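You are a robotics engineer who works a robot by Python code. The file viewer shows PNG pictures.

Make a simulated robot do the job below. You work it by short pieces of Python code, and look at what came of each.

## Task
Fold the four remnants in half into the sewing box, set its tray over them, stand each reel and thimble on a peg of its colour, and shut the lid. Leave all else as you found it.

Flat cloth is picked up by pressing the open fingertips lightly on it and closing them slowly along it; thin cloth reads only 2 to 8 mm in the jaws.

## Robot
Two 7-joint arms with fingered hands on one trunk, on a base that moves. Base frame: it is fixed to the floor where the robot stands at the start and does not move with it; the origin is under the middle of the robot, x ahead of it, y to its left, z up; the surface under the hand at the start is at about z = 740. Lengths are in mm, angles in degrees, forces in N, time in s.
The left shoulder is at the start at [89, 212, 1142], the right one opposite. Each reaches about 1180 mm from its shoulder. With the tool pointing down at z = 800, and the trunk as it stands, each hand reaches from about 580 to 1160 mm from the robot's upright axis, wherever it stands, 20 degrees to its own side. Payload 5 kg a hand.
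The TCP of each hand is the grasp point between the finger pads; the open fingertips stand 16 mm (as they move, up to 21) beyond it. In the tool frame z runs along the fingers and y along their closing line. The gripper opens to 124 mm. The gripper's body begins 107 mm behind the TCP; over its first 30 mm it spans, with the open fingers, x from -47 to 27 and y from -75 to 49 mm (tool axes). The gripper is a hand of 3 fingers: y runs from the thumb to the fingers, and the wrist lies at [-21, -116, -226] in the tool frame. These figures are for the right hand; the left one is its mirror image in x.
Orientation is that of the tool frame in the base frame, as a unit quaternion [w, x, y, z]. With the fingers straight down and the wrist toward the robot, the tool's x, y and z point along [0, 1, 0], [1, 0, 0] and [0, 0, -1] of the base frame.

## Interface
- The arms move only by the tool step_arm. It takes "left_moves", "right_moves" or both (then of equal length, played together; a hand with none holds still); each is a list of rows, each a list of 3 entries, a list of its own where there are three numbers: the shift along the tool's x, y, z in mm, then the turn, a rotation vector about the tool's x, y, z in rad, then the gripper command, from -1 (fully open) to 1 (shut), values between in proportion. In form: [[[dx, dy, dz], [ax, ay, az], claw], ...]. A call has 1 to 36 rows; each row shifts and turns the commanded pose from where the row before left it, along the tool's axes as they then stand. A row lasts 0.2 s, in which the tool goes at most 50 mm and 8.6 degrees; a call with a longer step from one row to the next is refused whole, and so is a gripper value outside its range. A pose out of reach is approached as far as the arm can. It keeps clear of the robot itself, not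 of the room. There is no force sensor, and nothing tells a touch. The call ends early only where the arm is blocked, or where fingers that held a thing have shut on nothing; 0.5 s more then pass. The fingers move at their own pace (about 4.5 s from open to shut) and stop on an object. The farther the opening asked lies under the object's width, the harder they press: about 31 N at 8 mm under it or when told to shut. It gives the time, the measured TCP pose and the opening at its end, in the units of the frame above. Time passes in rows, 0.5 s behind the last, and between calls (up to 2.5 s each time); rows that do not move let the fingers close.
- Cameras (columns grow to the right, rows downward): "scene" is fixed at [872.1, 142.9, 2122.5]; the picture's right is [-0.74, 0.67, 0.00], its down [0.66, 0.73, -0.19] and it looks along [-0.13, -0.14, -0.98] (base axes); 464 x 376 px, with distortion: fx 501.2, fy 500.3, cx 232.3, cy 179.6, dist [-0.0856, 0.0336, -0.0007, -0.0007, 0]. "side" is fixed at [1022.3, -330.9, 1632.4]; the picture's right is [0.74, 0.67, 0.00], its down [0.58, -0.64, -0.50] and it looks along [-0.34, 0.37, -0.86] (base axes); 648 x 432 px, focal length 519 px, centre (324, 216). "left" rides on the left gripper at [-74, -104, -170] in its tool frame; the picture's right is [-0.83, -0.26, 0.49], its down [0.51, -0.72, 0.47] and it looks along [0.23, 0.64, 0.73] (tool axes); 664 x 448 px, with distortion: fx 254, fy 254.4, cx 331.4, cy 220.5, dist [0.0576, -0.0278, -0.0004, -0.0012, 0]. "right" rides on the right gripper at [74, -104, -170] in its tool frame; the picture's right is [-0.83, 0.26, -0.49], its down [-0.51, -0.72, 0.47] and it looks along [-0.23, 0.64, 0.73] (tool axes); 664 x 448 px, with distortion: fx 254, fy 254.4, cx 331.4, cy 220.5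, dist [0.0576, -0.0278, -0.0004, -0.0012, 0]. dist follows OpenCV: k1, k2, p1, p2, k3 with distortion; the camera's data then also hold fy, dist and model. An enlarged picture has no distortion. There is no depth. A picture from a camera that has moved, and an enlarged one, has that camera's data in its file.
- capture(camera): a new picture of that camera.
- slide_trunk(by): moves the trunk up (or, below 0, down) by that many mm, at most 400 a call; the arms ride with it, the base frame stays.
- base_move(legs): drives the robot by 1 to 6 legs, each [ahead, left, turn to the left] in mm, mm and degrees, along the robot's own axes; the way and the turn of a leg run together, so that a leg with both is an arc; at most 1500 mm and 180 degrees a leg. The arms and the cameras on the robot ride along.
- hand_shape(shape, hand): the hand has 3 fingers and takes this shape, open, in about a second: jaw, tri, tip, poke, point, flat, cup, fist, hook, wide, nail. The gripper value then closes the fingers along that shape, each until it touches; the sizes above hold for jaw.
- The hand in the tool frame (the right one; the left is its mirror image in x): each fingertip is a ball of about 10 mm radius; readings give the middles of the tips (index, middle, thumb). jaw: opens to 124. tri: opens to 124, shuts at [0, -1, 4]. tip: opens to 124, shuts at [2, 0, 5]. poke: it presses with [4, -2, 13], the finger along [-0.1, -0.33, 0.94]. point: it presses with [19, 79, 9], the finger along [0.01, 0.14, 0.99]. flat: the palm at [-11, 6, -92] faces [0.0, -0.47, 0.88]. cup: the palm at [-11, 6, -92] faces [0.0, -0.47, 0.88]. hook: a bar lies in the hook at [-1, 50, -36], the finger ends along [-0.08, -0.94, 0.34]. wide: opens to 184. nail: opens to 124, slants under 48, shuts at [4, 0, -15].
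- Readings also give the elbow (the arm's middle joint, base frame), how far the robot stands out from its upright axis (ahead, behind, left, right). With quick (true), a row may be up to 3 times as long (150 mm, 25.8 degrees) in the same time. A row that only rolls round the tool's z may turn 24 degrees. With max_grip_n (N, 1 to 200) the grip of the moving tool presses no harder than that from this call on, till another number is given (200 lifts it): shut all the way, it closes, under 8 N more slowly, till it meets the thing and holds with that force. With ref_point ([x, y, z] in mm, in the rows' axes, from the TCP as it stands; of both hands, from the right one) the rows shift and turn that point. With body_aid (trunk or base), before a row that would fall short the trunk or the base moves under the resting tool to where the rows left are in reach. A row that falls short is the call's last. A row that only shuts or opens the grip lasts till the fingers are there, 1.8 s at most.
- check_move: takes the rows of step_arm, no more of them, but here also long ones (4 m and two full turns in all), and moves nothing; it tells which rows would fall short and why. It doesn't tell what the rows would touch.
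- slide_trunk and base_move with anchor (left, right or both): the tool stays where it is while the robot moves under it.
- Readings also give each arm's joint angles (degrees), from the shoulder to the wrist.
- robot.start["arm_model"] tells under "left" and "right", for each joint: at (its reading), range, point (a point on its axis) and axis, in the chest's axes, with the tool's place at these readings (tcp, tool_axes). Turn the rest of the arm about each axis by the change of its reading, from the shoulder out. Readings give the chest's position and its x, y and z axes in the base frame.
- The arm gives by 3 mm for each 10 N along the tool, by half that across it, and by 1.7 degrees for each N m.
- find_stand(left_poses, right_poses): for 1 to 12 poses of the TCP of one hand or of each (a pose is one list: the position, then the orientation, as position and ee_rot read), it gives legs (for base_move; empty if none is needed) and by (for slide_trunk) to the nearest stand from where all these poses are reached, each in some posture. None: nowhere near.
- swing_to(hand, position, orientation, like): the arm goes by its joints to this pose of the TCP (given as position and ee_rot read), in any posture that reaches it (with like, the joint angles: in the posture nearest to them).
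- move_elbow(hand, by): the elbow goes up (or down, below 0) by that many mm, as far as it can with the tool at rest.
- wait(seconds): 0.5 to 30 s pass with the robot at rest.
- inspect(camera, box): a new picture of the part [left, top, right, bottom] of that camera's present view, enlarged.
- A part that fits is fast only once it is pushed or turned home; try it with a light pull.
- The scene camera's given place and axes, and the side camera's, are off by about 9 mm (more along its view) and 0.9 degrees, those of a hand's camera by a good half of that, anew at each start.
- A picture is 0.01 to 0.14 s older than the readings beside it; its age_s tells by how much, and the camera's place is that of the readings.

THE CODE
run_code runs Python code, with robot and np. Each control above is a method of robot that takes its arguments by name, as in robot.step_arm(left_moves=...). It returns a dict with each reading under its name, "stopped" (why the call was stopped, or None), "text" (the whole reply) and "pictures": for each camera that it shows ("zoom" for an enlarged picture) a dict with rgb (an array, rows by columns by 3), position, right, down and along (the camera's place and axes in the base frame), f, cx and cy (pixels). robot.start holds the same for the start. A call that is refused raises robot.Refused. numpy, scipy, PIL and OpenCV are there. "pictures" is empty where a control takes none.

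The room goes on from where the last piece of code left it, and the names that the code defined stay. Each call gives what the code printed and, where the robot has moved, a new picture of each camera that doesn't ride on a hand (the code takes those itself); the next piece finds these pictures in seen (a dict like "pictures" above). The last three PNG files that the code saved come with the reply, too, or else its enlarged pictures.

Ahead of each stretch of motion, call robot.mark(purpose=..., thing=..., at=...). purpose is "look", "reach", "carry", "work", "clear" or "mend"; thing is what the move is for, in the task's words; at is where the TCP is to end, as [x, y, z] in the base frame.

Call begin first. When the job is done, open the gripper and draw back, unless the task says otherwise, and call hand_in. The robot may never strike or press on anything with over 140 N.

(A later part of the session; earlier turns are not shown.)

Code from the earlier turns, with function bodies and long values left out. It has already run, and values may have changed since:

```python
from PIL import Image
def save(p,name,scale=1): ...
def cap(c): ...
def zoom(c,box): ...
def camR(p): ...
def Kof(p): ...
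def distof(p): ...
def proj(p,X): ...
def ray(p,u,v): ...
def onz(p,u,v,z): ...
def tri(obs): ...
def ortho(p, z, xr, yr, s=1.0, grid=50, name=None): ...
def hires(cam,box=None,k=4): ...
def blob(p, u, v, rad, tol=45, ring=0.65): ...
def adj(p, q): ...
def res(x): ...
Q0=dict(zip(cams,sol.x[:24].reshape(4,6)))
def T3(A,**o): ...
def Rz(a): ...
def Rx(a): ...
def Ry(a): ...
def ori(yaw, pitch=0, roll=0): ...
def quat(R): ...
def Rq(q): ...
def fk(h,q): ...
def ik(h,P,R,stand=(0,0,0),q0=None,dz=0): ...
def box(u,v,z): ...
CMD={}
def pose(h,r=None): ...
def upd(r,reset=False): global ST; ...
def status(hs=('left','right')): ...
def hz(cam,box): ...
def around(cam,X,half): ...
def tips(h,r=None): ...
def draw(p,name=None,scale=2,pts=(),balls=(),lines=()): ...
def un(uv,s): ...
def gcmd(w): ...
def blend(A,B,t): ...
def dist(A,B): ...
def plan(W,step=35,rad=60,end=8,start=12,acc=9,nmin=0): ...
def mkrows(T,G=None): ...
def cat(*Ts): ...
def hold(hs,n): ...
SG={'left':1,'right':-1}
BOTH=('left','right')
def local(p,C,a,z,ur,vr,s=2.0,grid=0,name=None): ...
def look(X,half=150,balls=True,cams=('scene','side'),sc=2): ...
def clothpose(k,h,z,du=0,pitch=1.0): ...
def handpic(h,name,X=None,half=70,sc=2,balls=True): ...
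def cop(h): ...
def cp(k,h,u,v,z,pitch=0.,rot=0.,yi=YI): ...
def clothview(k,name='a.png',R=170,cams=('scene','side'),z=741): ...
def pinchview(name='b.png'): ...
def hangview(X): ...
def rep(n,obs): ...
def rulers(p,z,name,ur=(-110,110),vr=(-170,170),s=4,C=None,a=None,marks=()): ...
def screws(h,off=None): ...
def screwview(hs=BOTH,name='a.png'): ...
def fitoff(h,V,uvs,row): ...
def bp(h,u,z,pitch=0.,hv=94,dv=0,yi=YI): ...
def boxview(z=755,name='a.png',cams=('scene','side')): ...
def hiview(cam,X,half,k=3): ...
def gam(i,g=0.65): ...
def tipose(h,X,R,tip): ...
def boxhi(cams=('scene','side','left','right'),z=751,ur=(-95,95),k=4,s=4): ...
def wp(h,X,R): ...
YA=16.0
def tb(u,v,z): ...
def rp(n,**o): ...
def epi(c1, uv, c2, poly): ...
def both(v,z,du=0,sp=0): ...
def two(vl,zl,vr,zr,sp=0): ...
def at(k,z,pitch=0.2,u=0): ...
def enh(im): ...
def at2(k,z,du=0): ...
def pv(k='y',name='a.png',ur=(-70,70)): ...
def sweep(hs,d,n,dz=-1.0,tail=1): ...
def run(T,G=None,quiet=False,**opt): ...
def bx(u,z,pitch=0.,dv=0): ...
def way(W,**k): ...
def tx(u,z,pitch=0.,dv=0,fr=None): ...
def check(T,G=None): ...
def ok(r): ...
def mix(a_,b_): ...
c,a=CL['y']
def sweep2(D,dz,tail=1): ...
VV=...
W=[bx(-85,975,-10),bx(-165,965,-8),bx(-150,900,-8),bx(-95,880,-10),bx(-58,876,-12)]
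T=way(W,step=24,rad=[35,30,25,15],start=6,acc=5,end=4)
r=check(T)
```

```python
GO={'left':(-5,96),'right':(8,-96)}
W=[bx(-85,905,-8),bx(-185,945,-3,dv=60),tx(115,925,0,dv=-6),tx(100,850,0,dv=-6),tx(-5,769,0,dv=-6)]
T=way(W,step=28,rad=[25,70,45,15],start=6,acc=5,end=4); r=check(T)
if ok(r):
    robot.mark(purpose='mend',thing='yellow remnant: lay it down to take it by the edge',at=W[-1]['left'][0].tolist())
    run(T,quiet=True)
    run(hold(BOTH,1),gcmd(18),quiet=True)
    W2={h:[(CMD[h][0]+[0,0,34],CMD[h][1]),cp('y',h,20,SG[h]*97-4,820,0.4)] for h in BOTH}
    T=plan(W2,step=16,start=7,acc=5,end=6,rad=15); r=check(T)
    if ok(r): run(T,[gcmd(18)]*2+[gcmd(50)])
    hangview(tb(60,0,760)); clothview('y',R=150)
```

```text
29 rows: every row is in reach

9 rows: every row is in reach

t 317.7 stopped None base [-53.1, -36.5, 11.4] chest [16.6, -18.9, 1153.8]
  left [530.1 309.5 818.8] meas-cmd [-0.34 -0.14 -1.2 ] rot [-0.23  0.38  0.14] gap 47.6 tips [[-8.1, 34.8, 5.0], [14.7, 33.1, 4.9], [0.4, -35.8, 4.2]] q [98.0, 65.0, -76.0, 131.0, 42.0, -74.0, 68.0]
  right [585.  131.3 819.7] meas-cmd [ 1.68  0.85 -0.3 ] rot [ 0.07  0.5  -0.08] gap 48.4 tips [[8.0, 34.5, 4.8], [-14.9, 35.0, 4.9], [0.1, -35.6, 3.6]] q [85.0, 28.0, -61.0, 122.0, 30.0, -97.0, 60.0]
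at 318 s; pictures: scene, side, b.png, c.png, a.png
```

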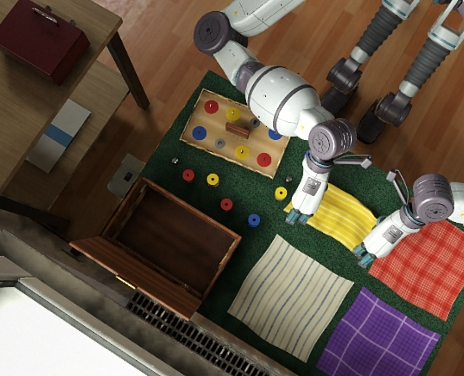

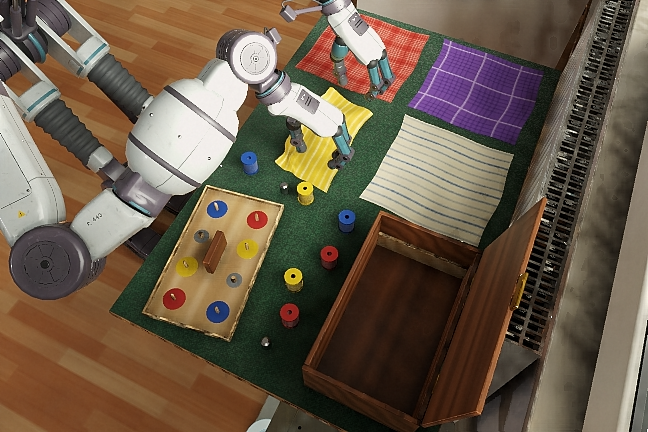

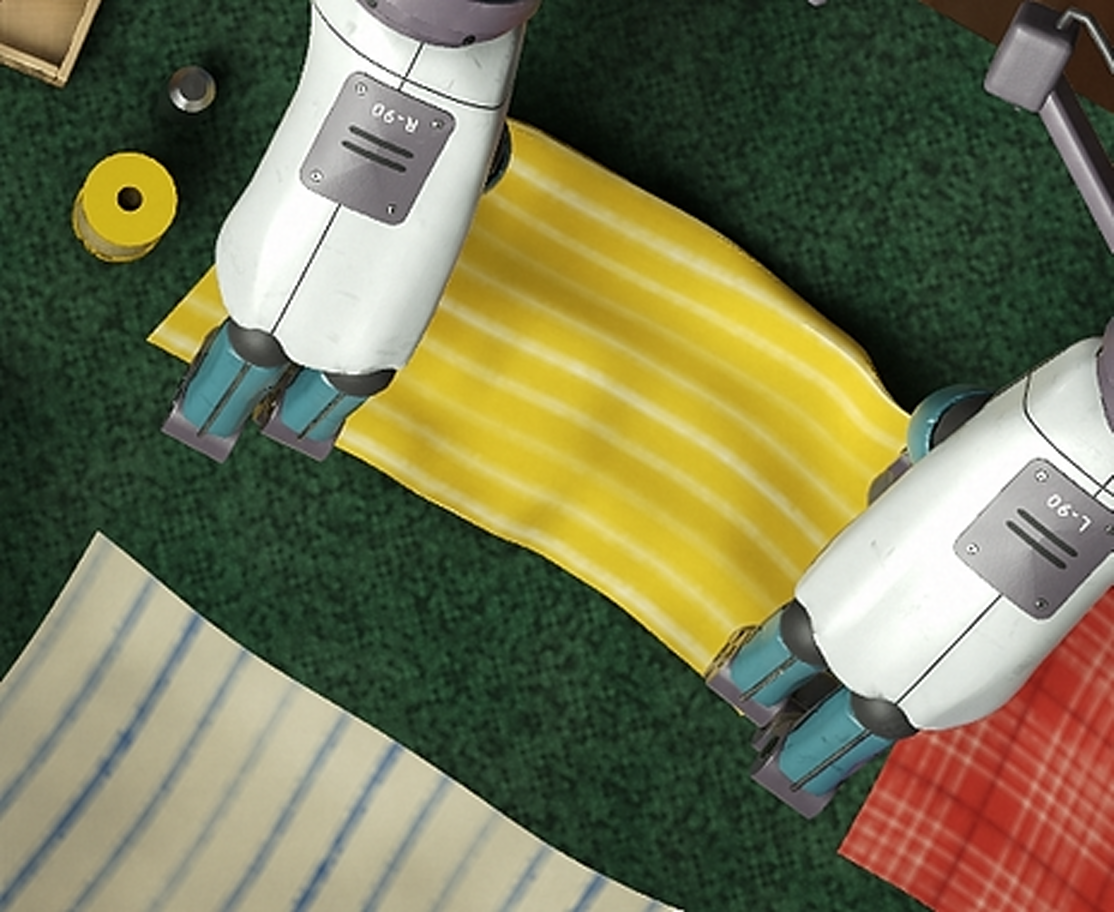

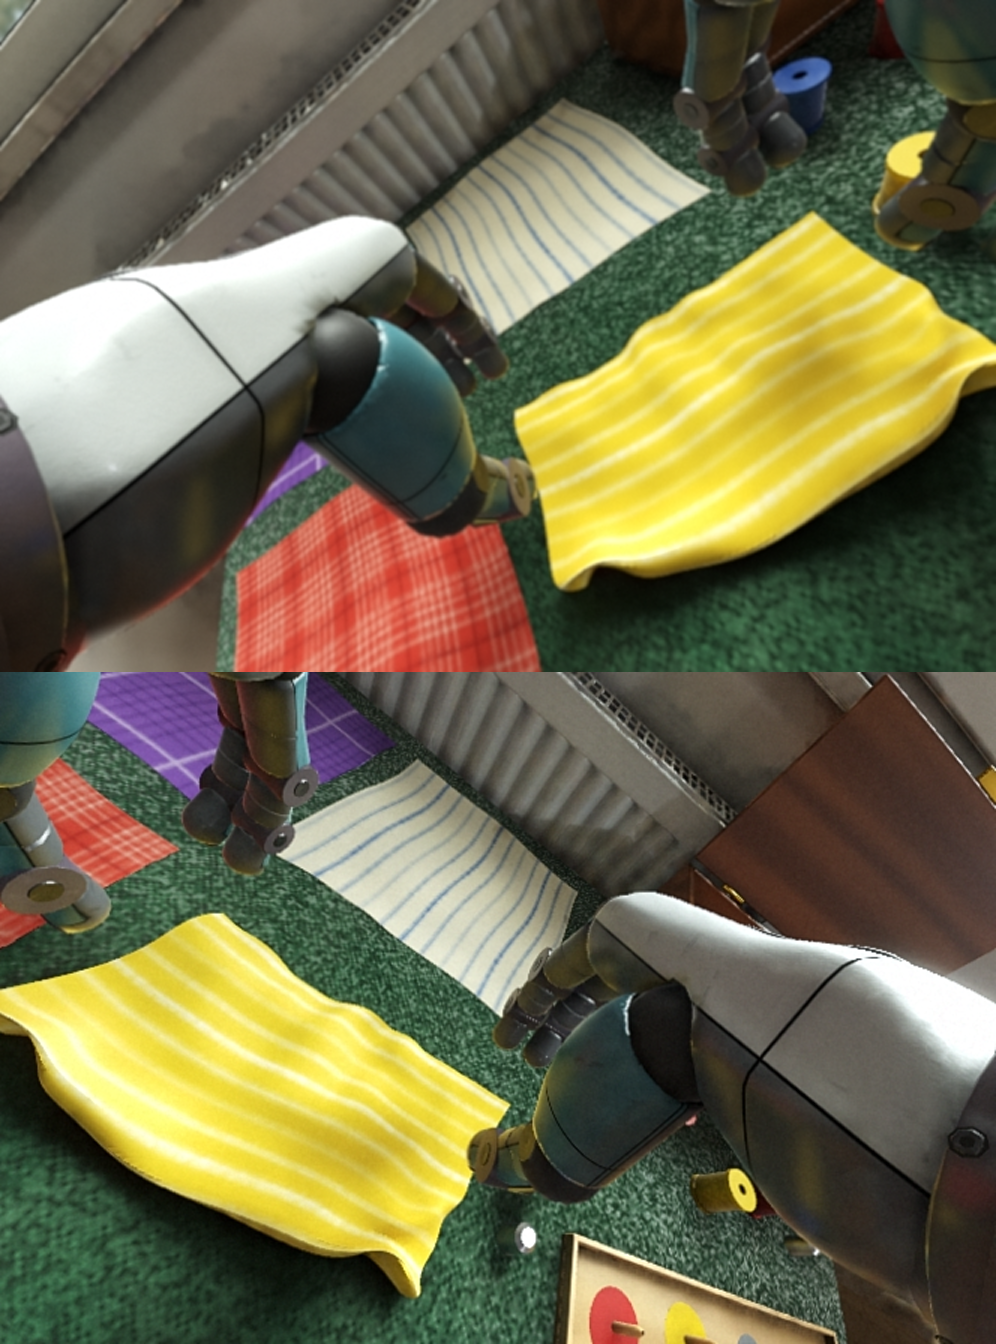

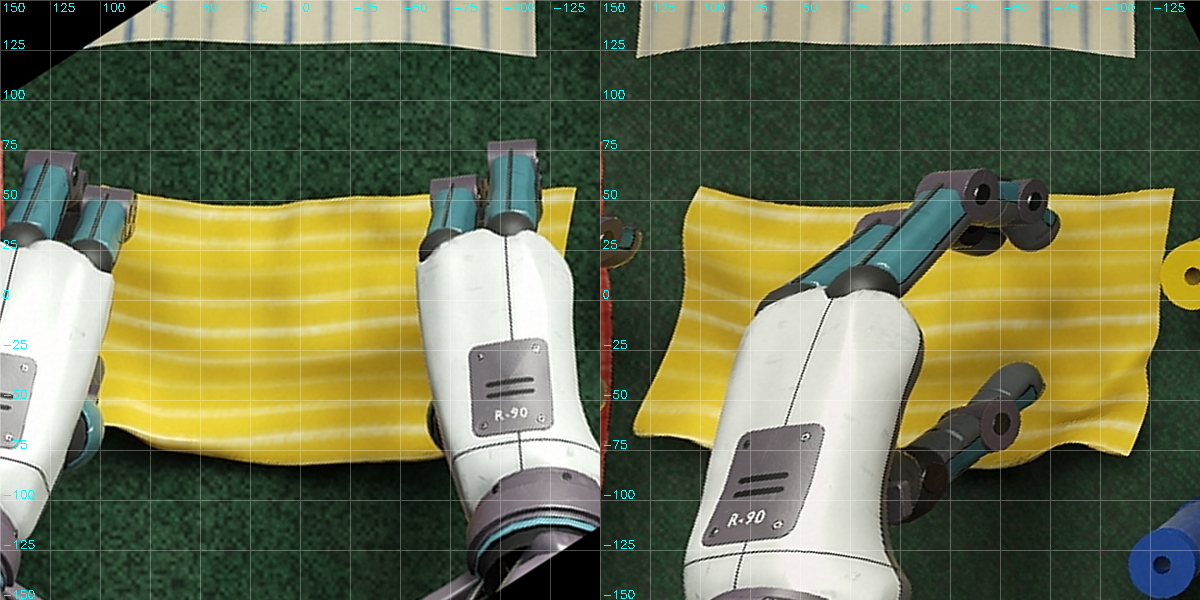

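```python
HV={'left':78,'right':-109}; UU={'left':29.5,'right':31.5}; PI={'left':0.2,'right':-0.1}
W=[at2('y',22),at2('y',-2.2)]
T=way(W,step=16,rad=18,start=8,end=2,acc=4); r=check(T)
if ok(r):
    robot.mark(purpose='reach',thing='yellow remnant',at=W[-1]['left'][0].tolist())
    run(T,gcmd(41)); cop('left'); cop('right'); pv(ur=(-40,90)); pinchview()
```

```text
8 rows: every row is in reach

t 319.6 stopped None base [-53.1, -36.5, 11.4] chest [15.6, -19.1, 1153.4]
  left [542.1 297.3 758.2] meas-cmd [-1.61 -0.54  1.7 ] rot [-0.2   0.18  0.14] gap 40.0 tips [[-7.9, 29.7, 5.1], [14.5, 29.8, 5.1], [-0.2, -31.4, 3.5]] q [94.0, 61.0, -79.0, 127.0, 36.0, -72.0, 70.0]
  right [598.  127.  759.2] meas-cmd [1.43 1.07 2.1 ] rot [ 0.29 -0.13 -0.24] gap 40.3 tips [[7.5, 28.6, 4.1], [-15.1, 30.3, 4.3], [0.0, -30.8, 4.2]] q [81.0, 29.0, -63.0, 118.0, 26.0, -90.0, 59.0]
left F~ 5.7 turn in tool axes [ 0.21 -0.16 -0.14] centre of pressure y~ -22
right F~ 7.0 turn in tool axes [-0.23  0.22  0.24] centre of pressure y~ 19
left [[56.5, 67.0, 9.7], [58.9, 89.3, 9.7], [-3.5, 80.9, 11.3]]
right [[60.9, -98.0, 12.6], [64.8, -120.3, 12.3], [2.5, -111.4, 12.3]]
at 320 s; pictures: scene, side, a.png, b.png
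```

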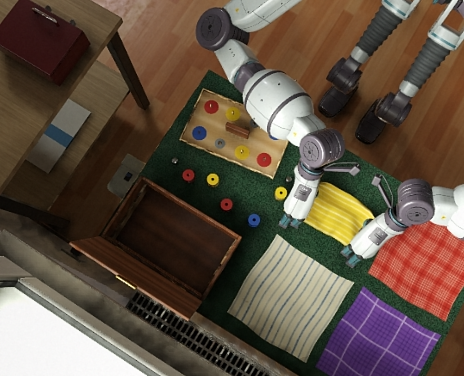

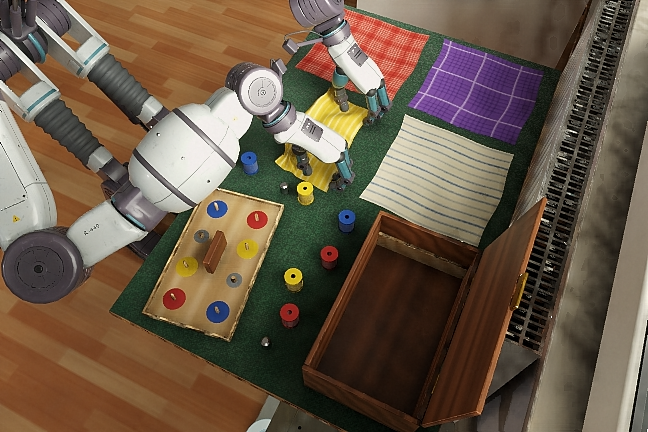

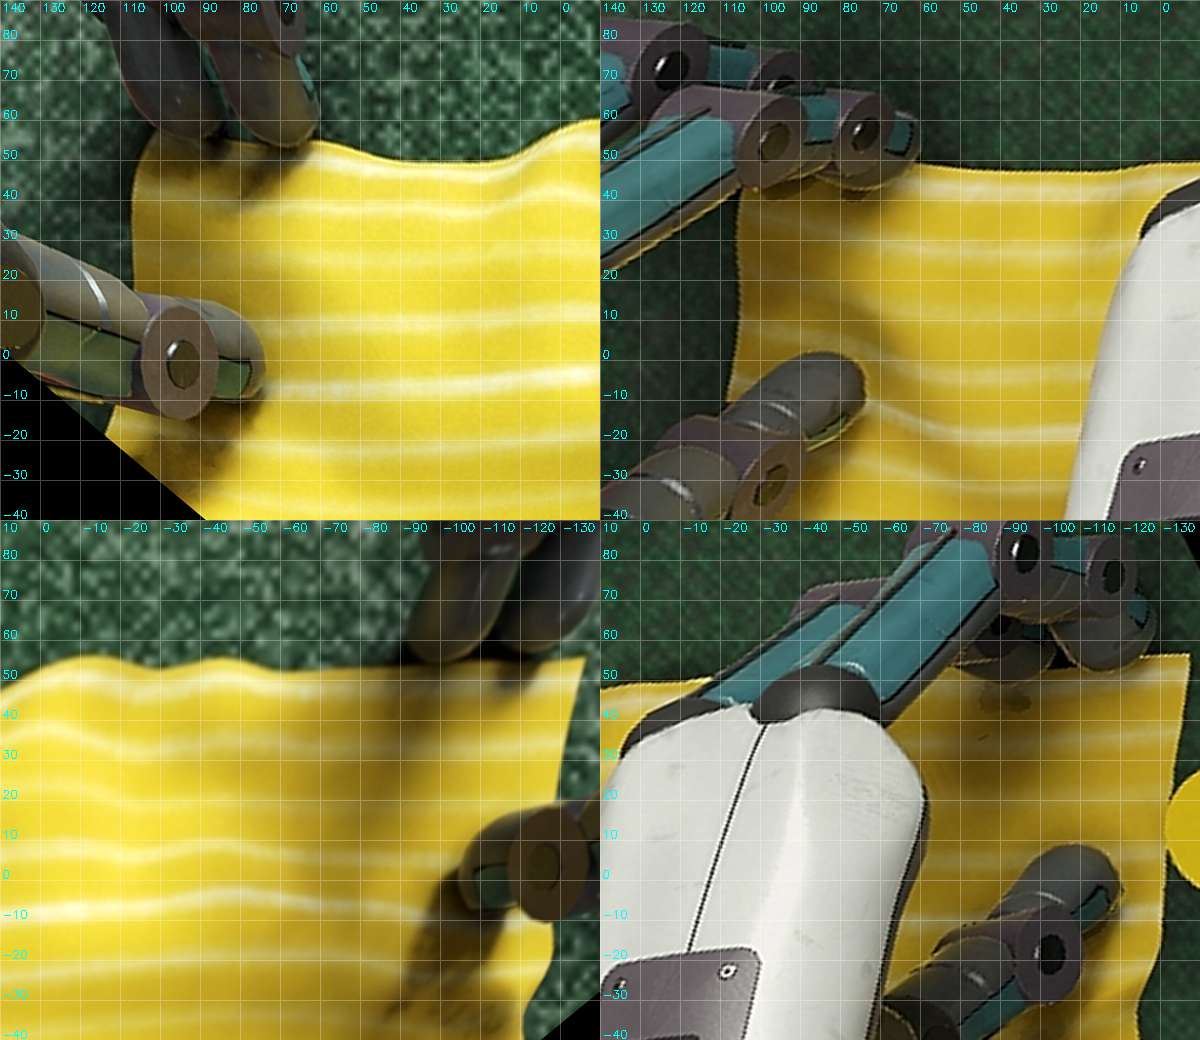

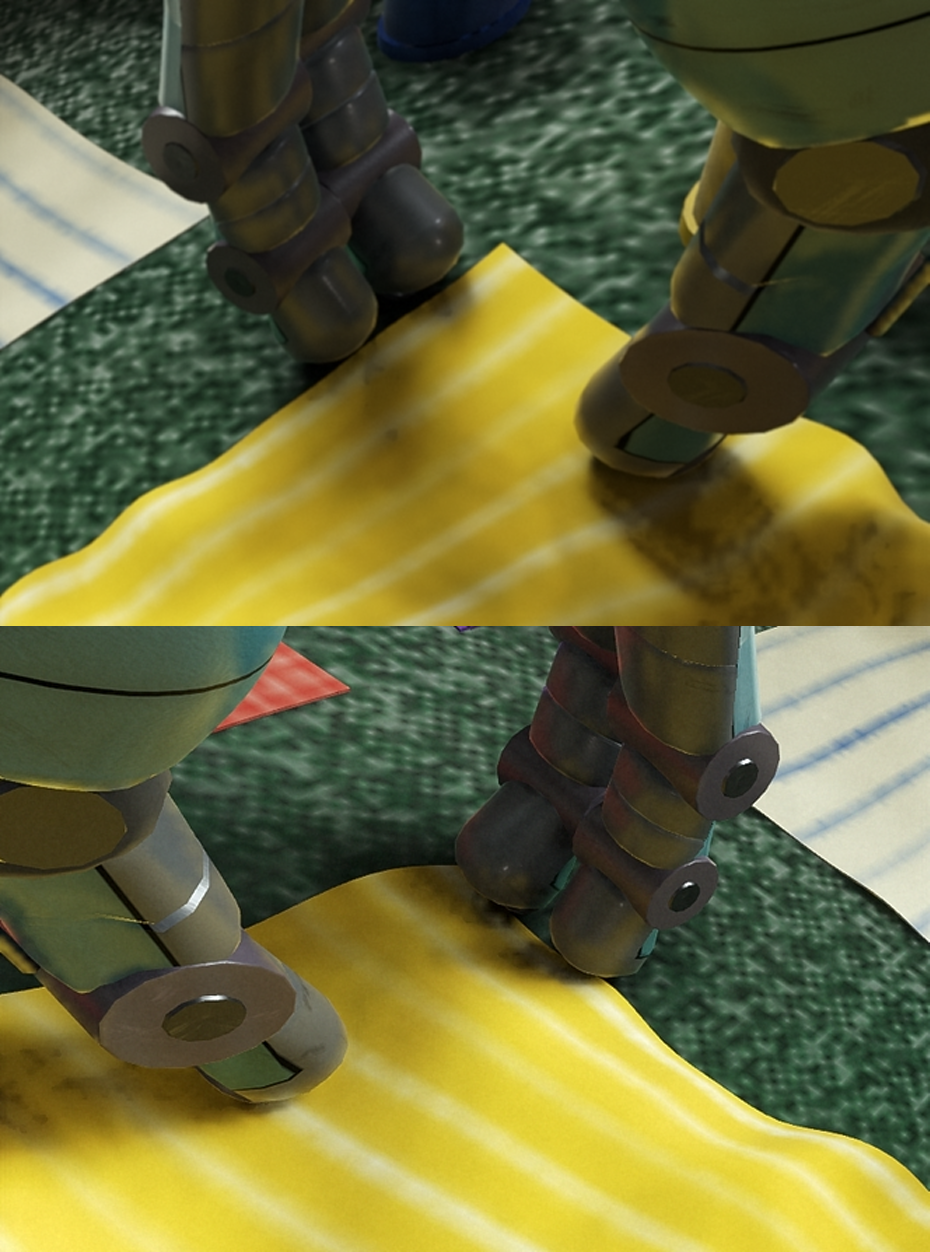

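```python
robot.mark(purpose='work',thing='yellow remnant: pinch its far edge',at=at2('y',-2,du=-19)['left'][0].tolist())
run(sweep2({'left':19,'right':19},{'left':0,'right':0},tail=2),1); cop('left'); cop('right'); pv(ur=(-40,90)); pinchview()
```

```text
t 321.8 stopped None base [-53.1, -36.5, 11.4] chest [16.0, -18.9, 1153.3]
  left [525.2 294.7 759. ] meas-cmd [0.2  0.16 2.5 ] rot [-0.18  0.02  0.14] gap 0.0 tips [[-9.1, 4.4, 4.3], [15.3, 4.0, 5.0], [-0.8, -15.0, 4.3]] q [93.0, 63.0, -79.0, 130.0, 35.0, -72.0, 72.0]
  right [582.1 120.1 760.5] meas-cmd [3.14 1.29 3.4 ] rot [ 0.45 -0.51 -0.24] gap 0.0 tips [[7.6, 5.7, 5.8], [-14.8, 6.1, 6.1], [-0.3, -11.1, 4.0]] q [80.0, 30.0, -63.0, 121.0, 25.0, -91.0, 60.0]
left F~ 8.3 turn in tool axes [ 0.05 -0.18 -0.14] centre of pressure y~ -4
right F~ 11.3 turn in tool axes [-0.64  0.23  0.24] centre of pressure y~ 33
left [[14.3, 70.6, 11.3], [16.4, 94.9, 10.6], [-4.1, 80.8, 11.3]]
right [[20.9, -102.5, 12.2], [23.6, -124.7, 11.8], [5.0, -112.0, 13.8]]
at 322 s; pictures: scene, side, a.png, b.png
```

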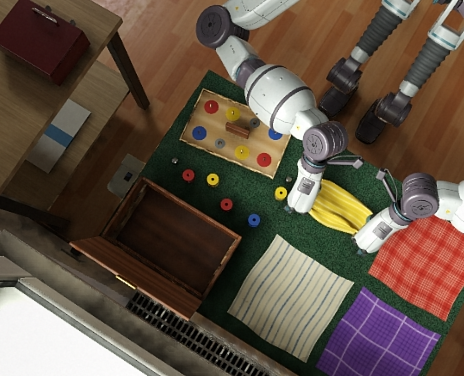

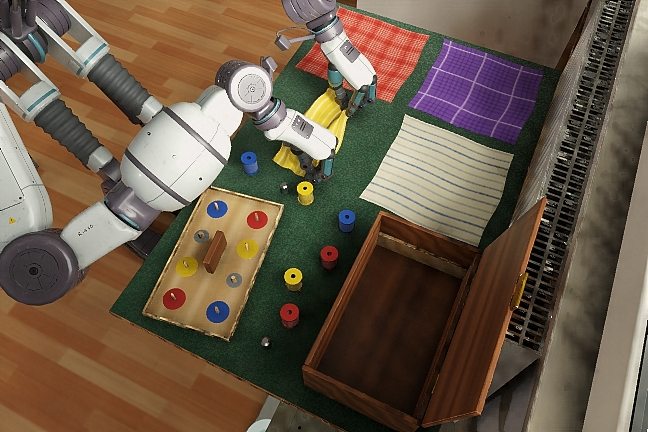

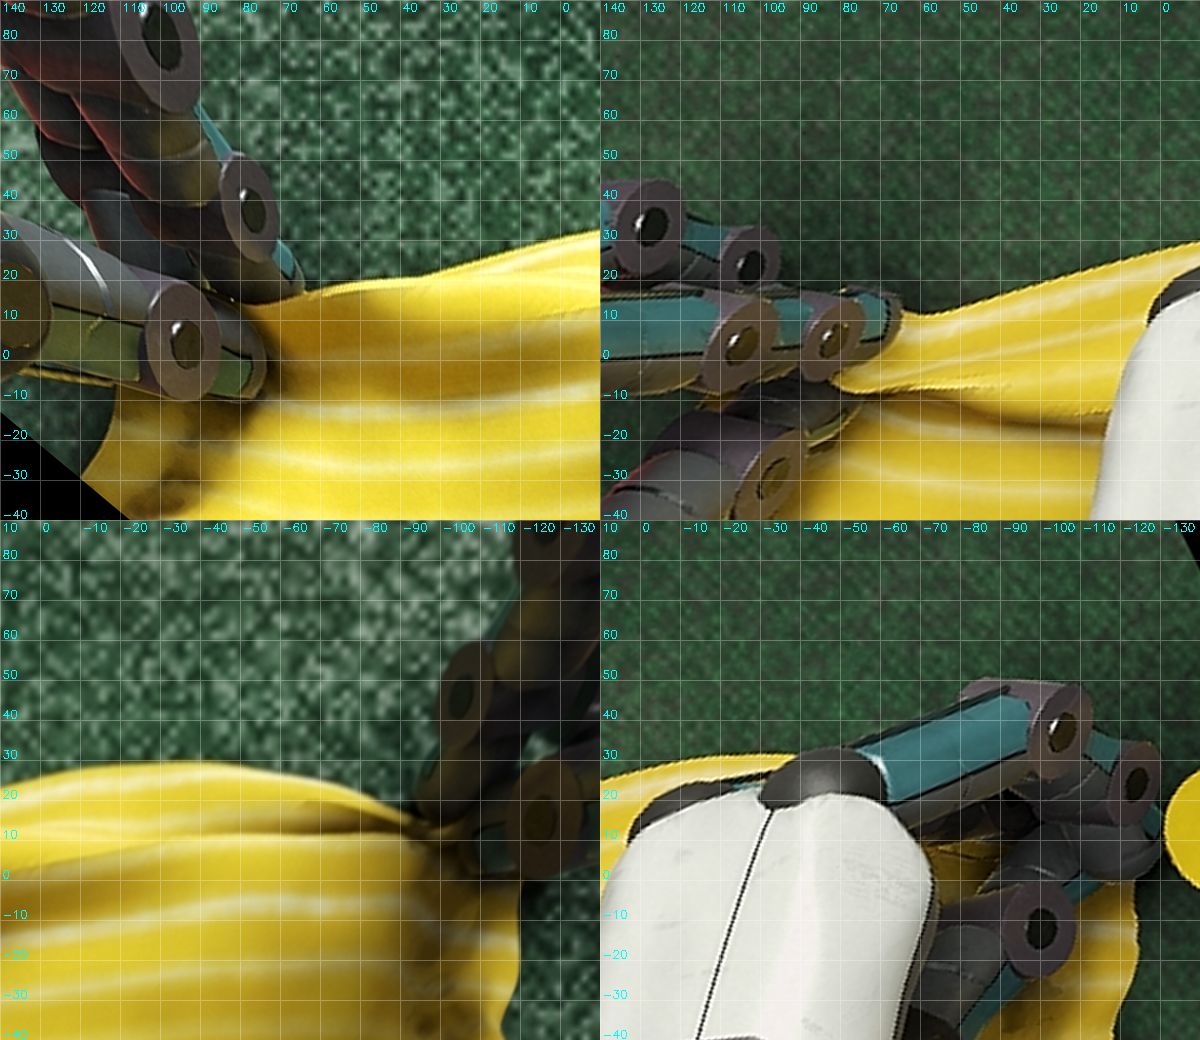

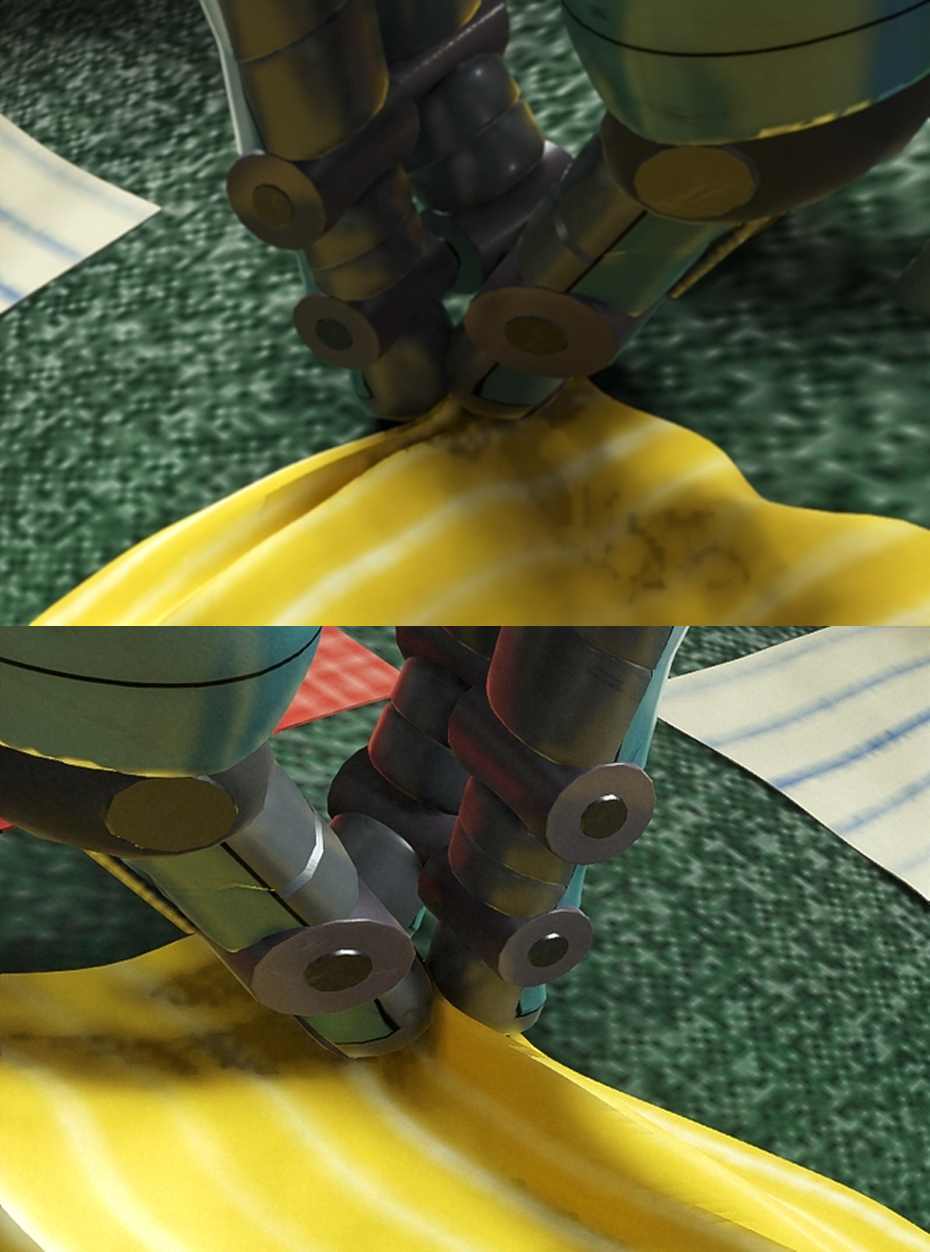

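```python
robot.mark(purpose='carry',thing='yellow remnant',at=(CMD['left'][0]+[0,0,25]).tolist())
run(plan({h:[(CMD[h][0]+Rz(YA)@[-3,0,27],CMD[h][1])] for h in BOTH},step=10,start=2,acc=1.2,end=6)); pinchview(); draw(around('side',c+Rz(a)@[0,-15,0],130),'c.png',2)
```

```text
t 324.3 stopped None base [-53.1, -36.5, 11.4] chest [16.6, -18.9, 1153.1]
  left [521.3 293.7 783. ] meas-cmd [-0.81 -0.01 -0.5 ] rot [-0.2   0.18  0.14] gap 0.0 tips [[-9.1, 4.4, 4.3], [18.1, 0.9, 4.0], [-0.2, -11.6, 3.8]] q [94.0, 63.0, -77.0, 131.0, 37.0, -74.0, 71.0]
  right [577.9 118.7 783.6] meas-cmd [ 1.83  0.71 -0.5 ] rot [ 0.23  0.19 -0.14] gap 0.0 tips [[8.5, 7.7, 5.7], [-14.6, -4.0, 2.3], [0.1, -5.3, 2.0]] q [82.0, 30.0, -62.0, 122.0, 27.0, -94.0, 60.0]
at 324 s; pictures: scene, side, b.png, c.png
```

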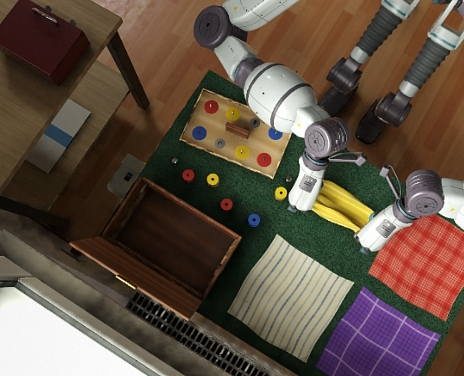

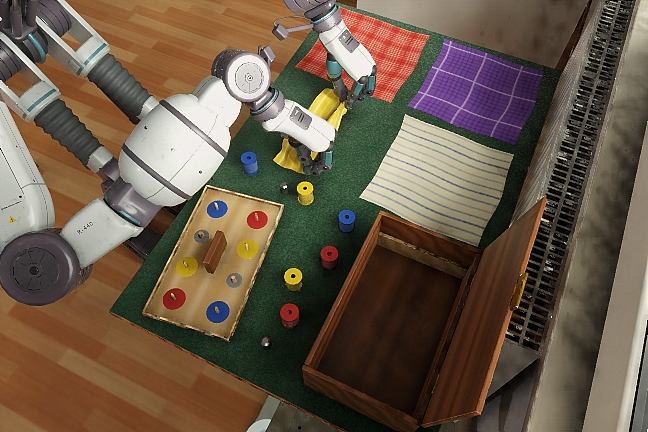

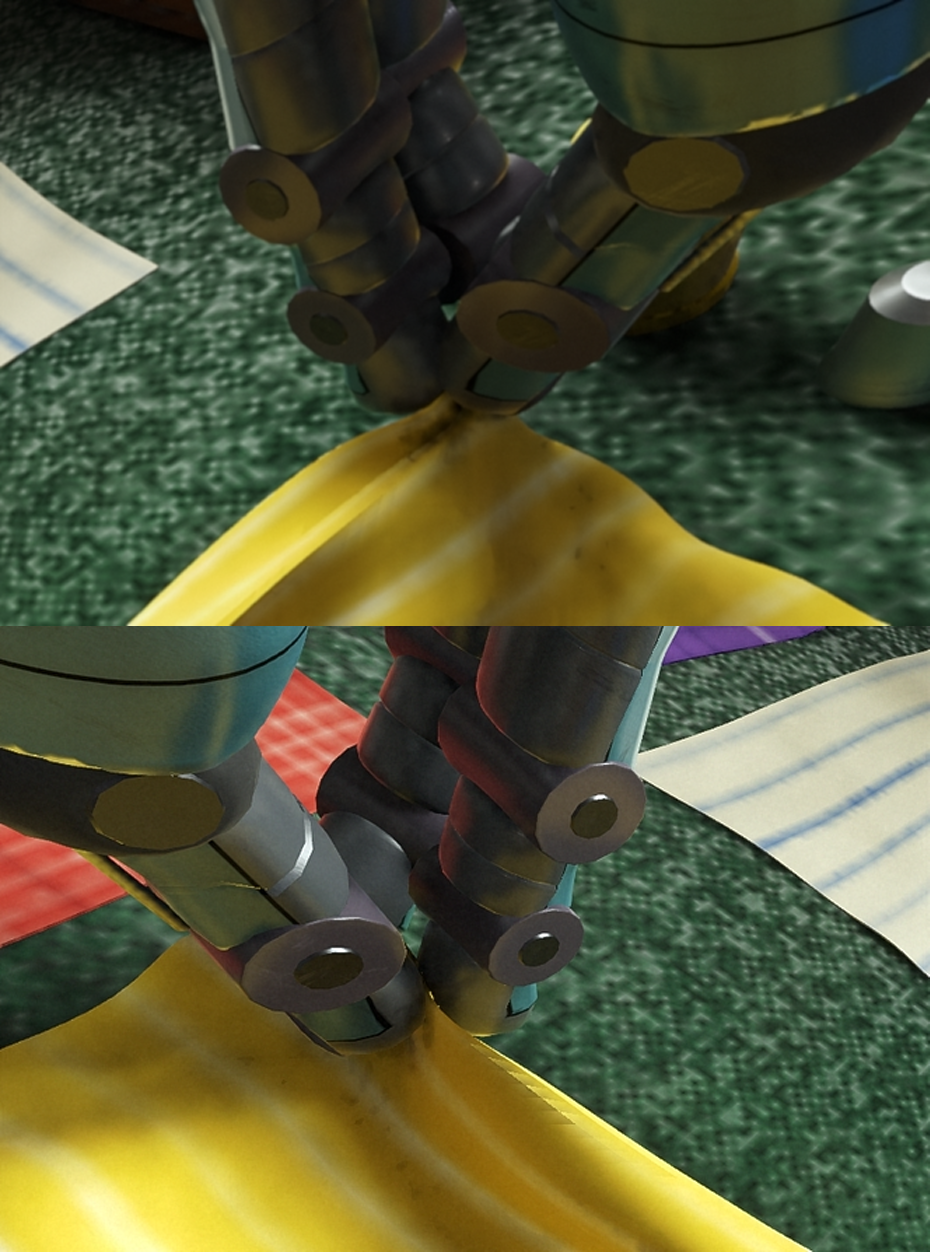

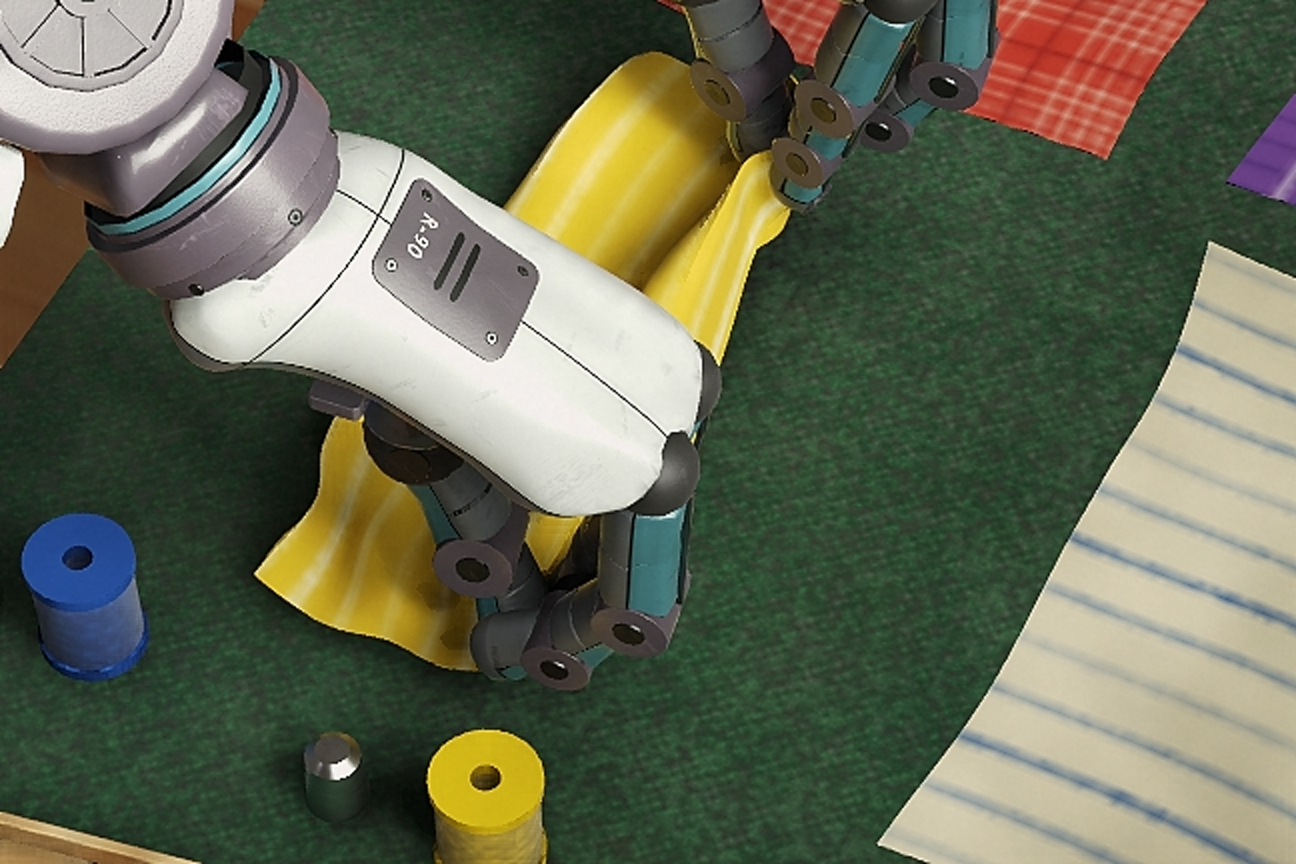

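```python
GO={'left':(-4,94),'right':(-2,-95)}
W=[tx(55,850,2,dv=-10),tx(75,930,6,dv=-4),tx(125,1005,10,dv=0)]
T=way(W,step=24,rad=40,start=5,acc=3.5,end=5); r=check(T)
if ok(r):
    robot.mark(purpose='carry',thing='yellow remnant',at=W[-1]['left'][0].tolist())
    run(T); X=tb(125,0,890)
    VV={'left':adj(cap('left'),Q0['left']),'right':adj(cap('right'),Q0['right']),'side':around('side',X,200),'scene':around('scene',X,170)}
    Image.fromarray(np.vstack([draw(VV[h],None,1.8) for h in BOTH])).save('a.png'); draw(VV['scene'],'b.png',2.4); draw(VV['side'],'c.png',2)
```

```text
17 rows: every row is in reach

t 328.0 stopped None base [-53.1, -36.5, 11.4] chest [16.6, -18.9, 1153.2]
  left [ 596.3  329.8 1007. ] meas-cmd [-0.23  0.6  -1.09] rot [ 0.16  0.32 -0.05] gap 0.0 tips [[-9.1, 4.4, 4.3], [18.1, 0.9, 4.0], [-0.2, -11.6, 3.8]] q [112.0, 62.0, -67.0, 127.0, 52.0, -80.0, 61.0]
  right [ 648.6  155.1 1006.3] meas-cmd [ 2.63  0.23 -0.65] rot [0.15 0.28 0.03] gap 0.0 tips [[8.5, 7.7, 5.7], [-14.6, -4.0, 2.3], [0.1, -5.3, 2.0]] q [99.0, 23.0, -53.0, 118.0, 35.0, -101.0, 56.0]
at 328 s; pictures: scene, side, a.png, b.png, c.png
```

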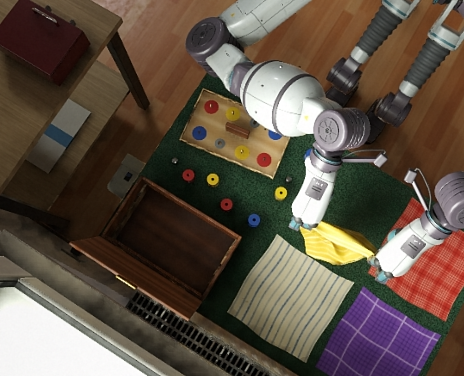

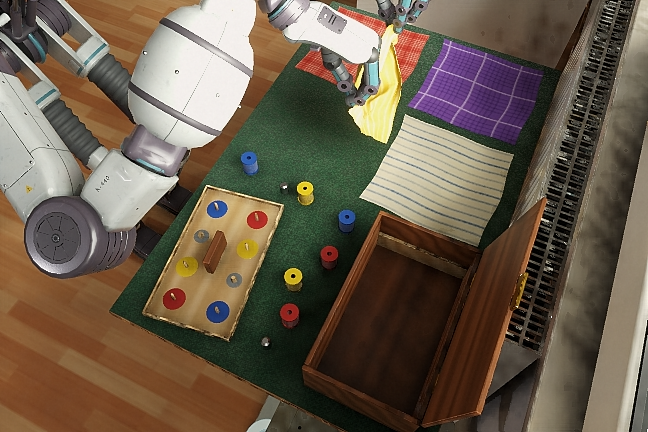

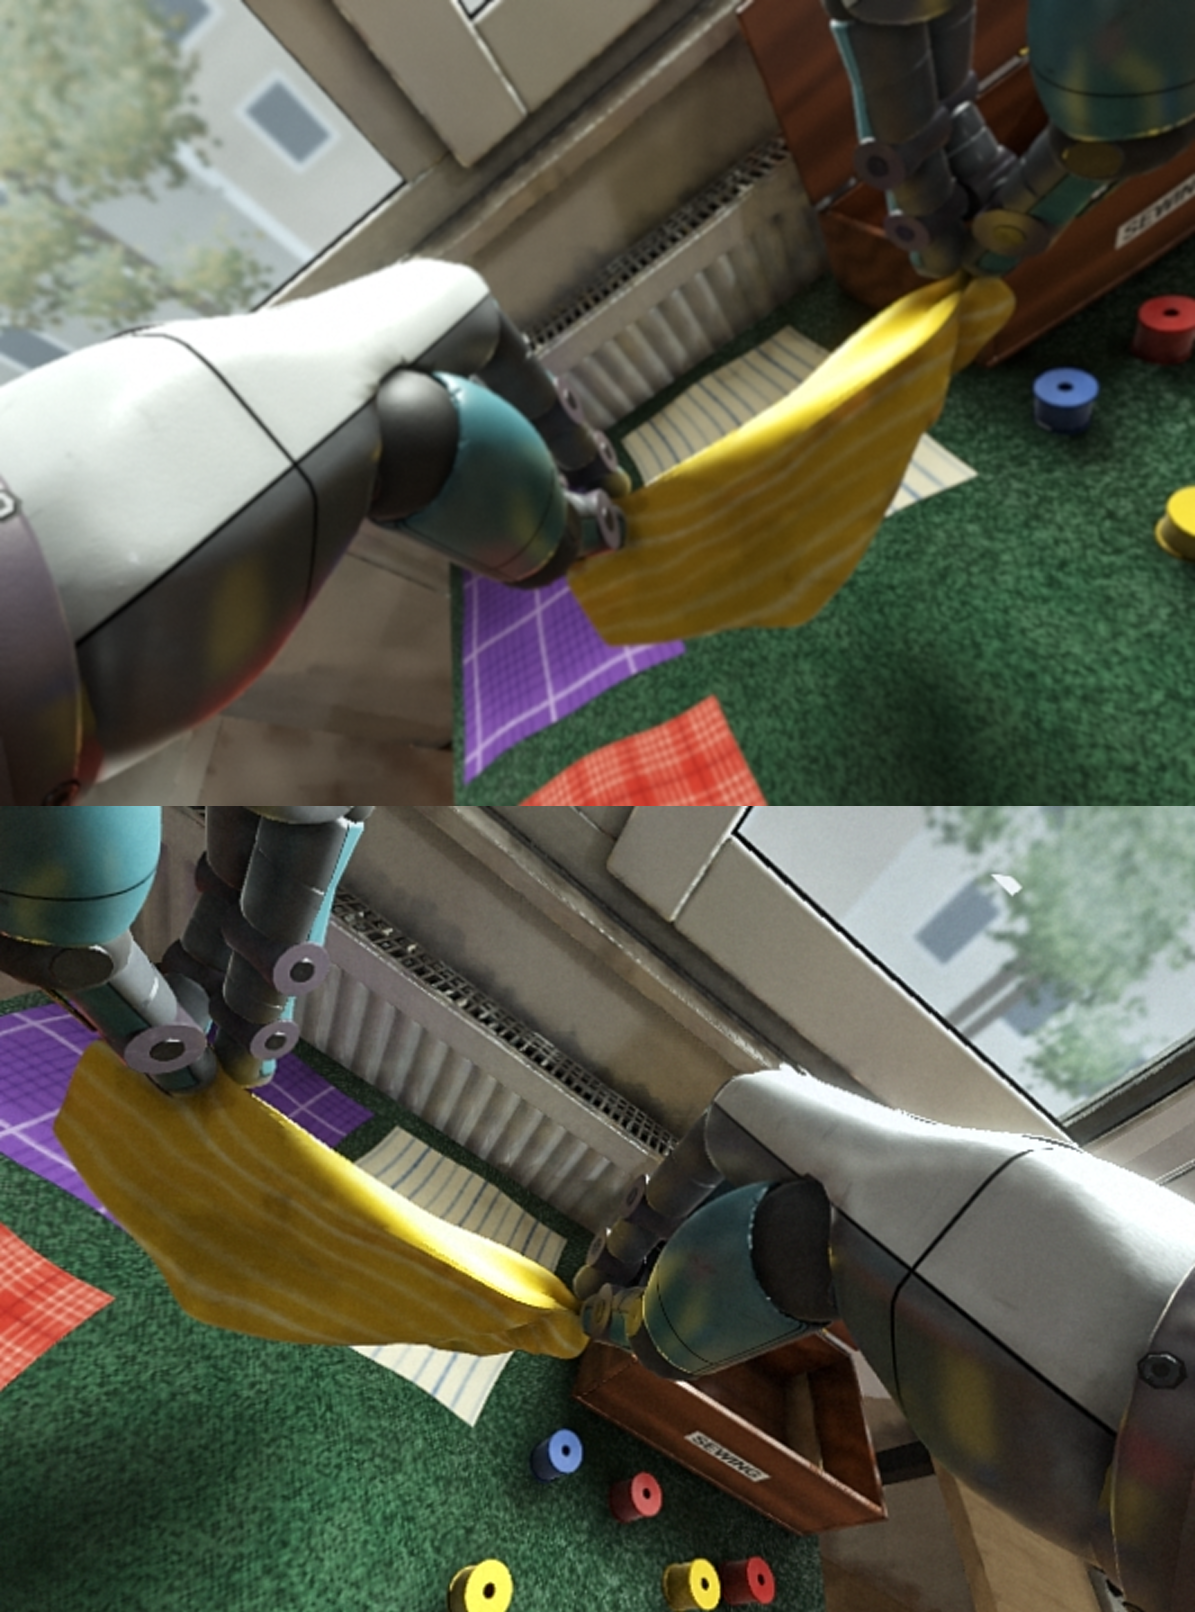

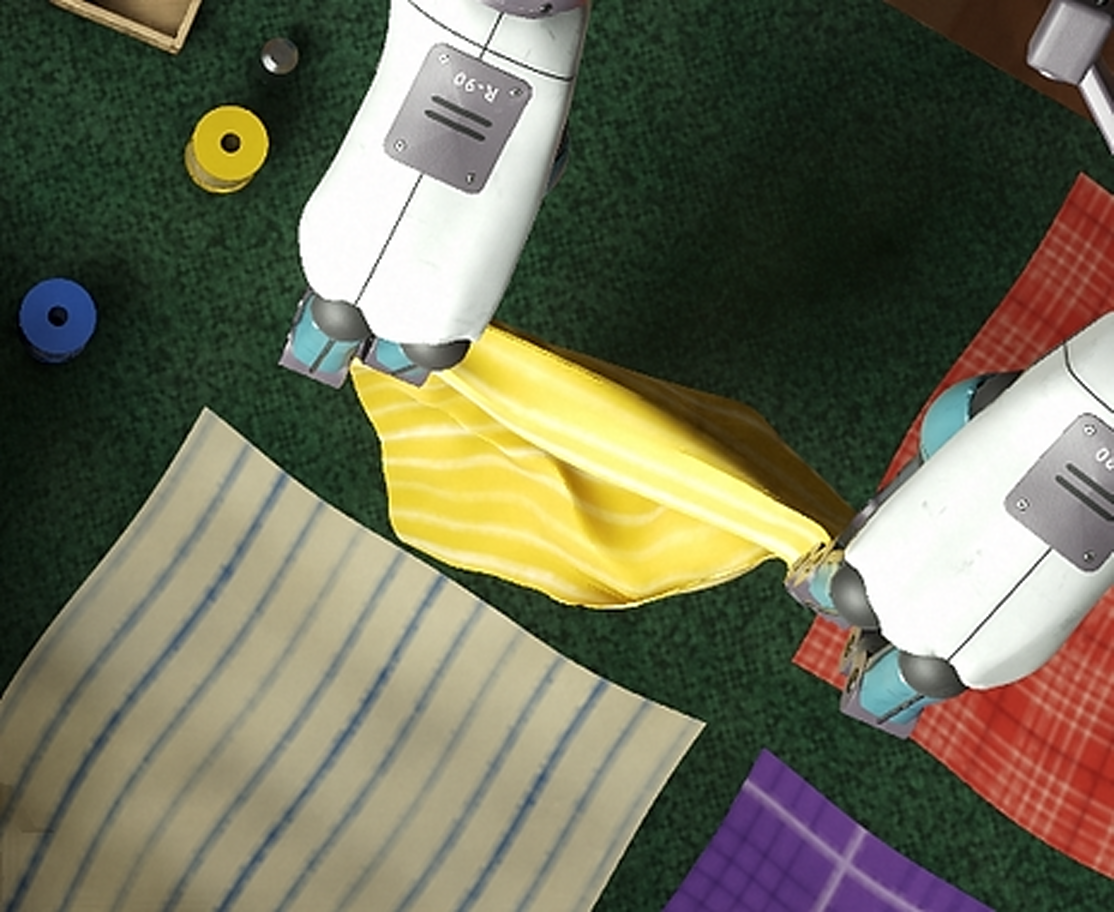

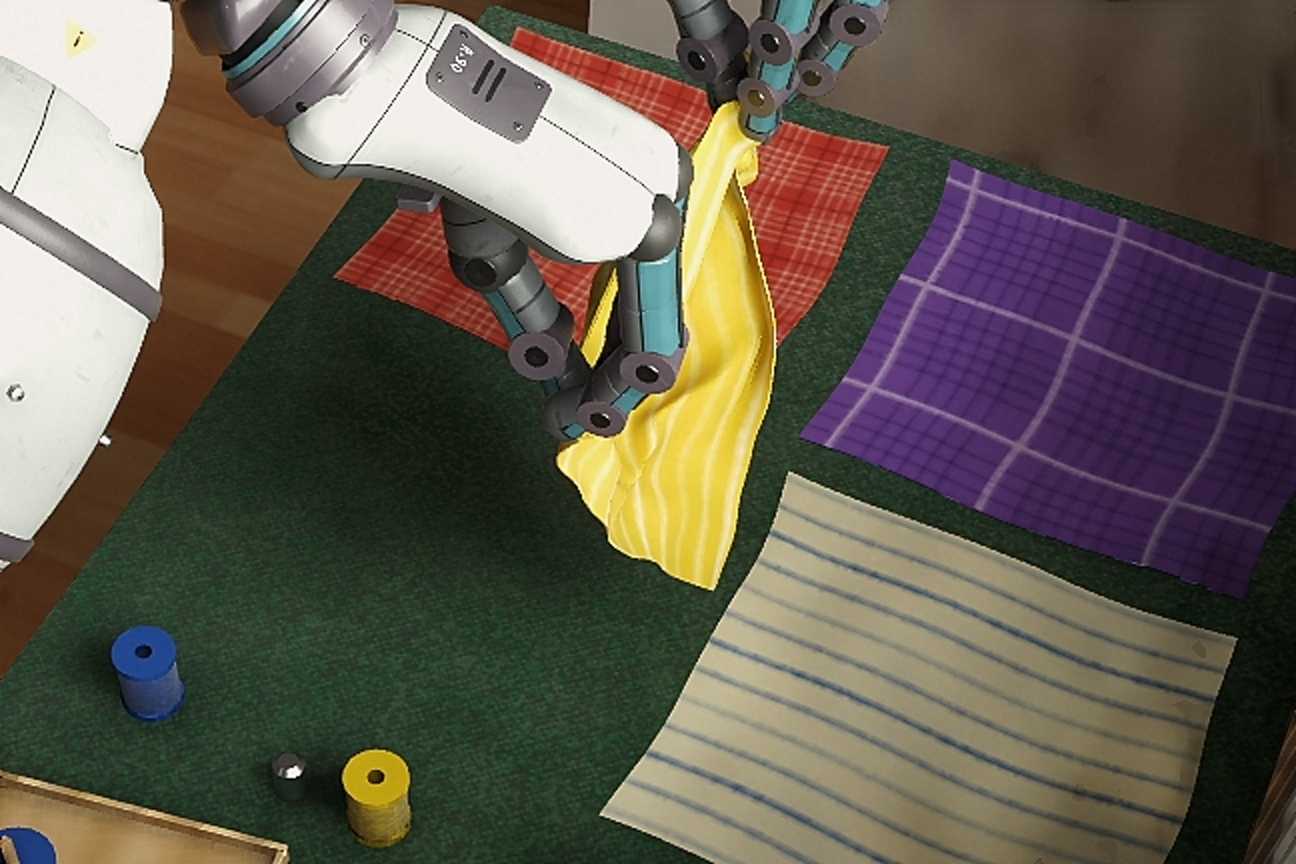

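```python
Xl=pose('left')[0]+[0,0,-25]
draw(around('side',Xl,45),'a.png',2); draw(around('scene',Xl,60),'b.png',2.4); im=draw(around('right',Xl,60),None,2); Image.fromarray(np.clip((im/255.)**0.75*255,0,255).astype(np.uint8)).save('c.png')
rp('free corner',side=un((713,588),2),scene=un((395,538),2.4))
```

```text
free corner [176.29 -29.12 827.57] [0.52 0.52]
at 329 s; pictures: a.png, b.png, c.png
```

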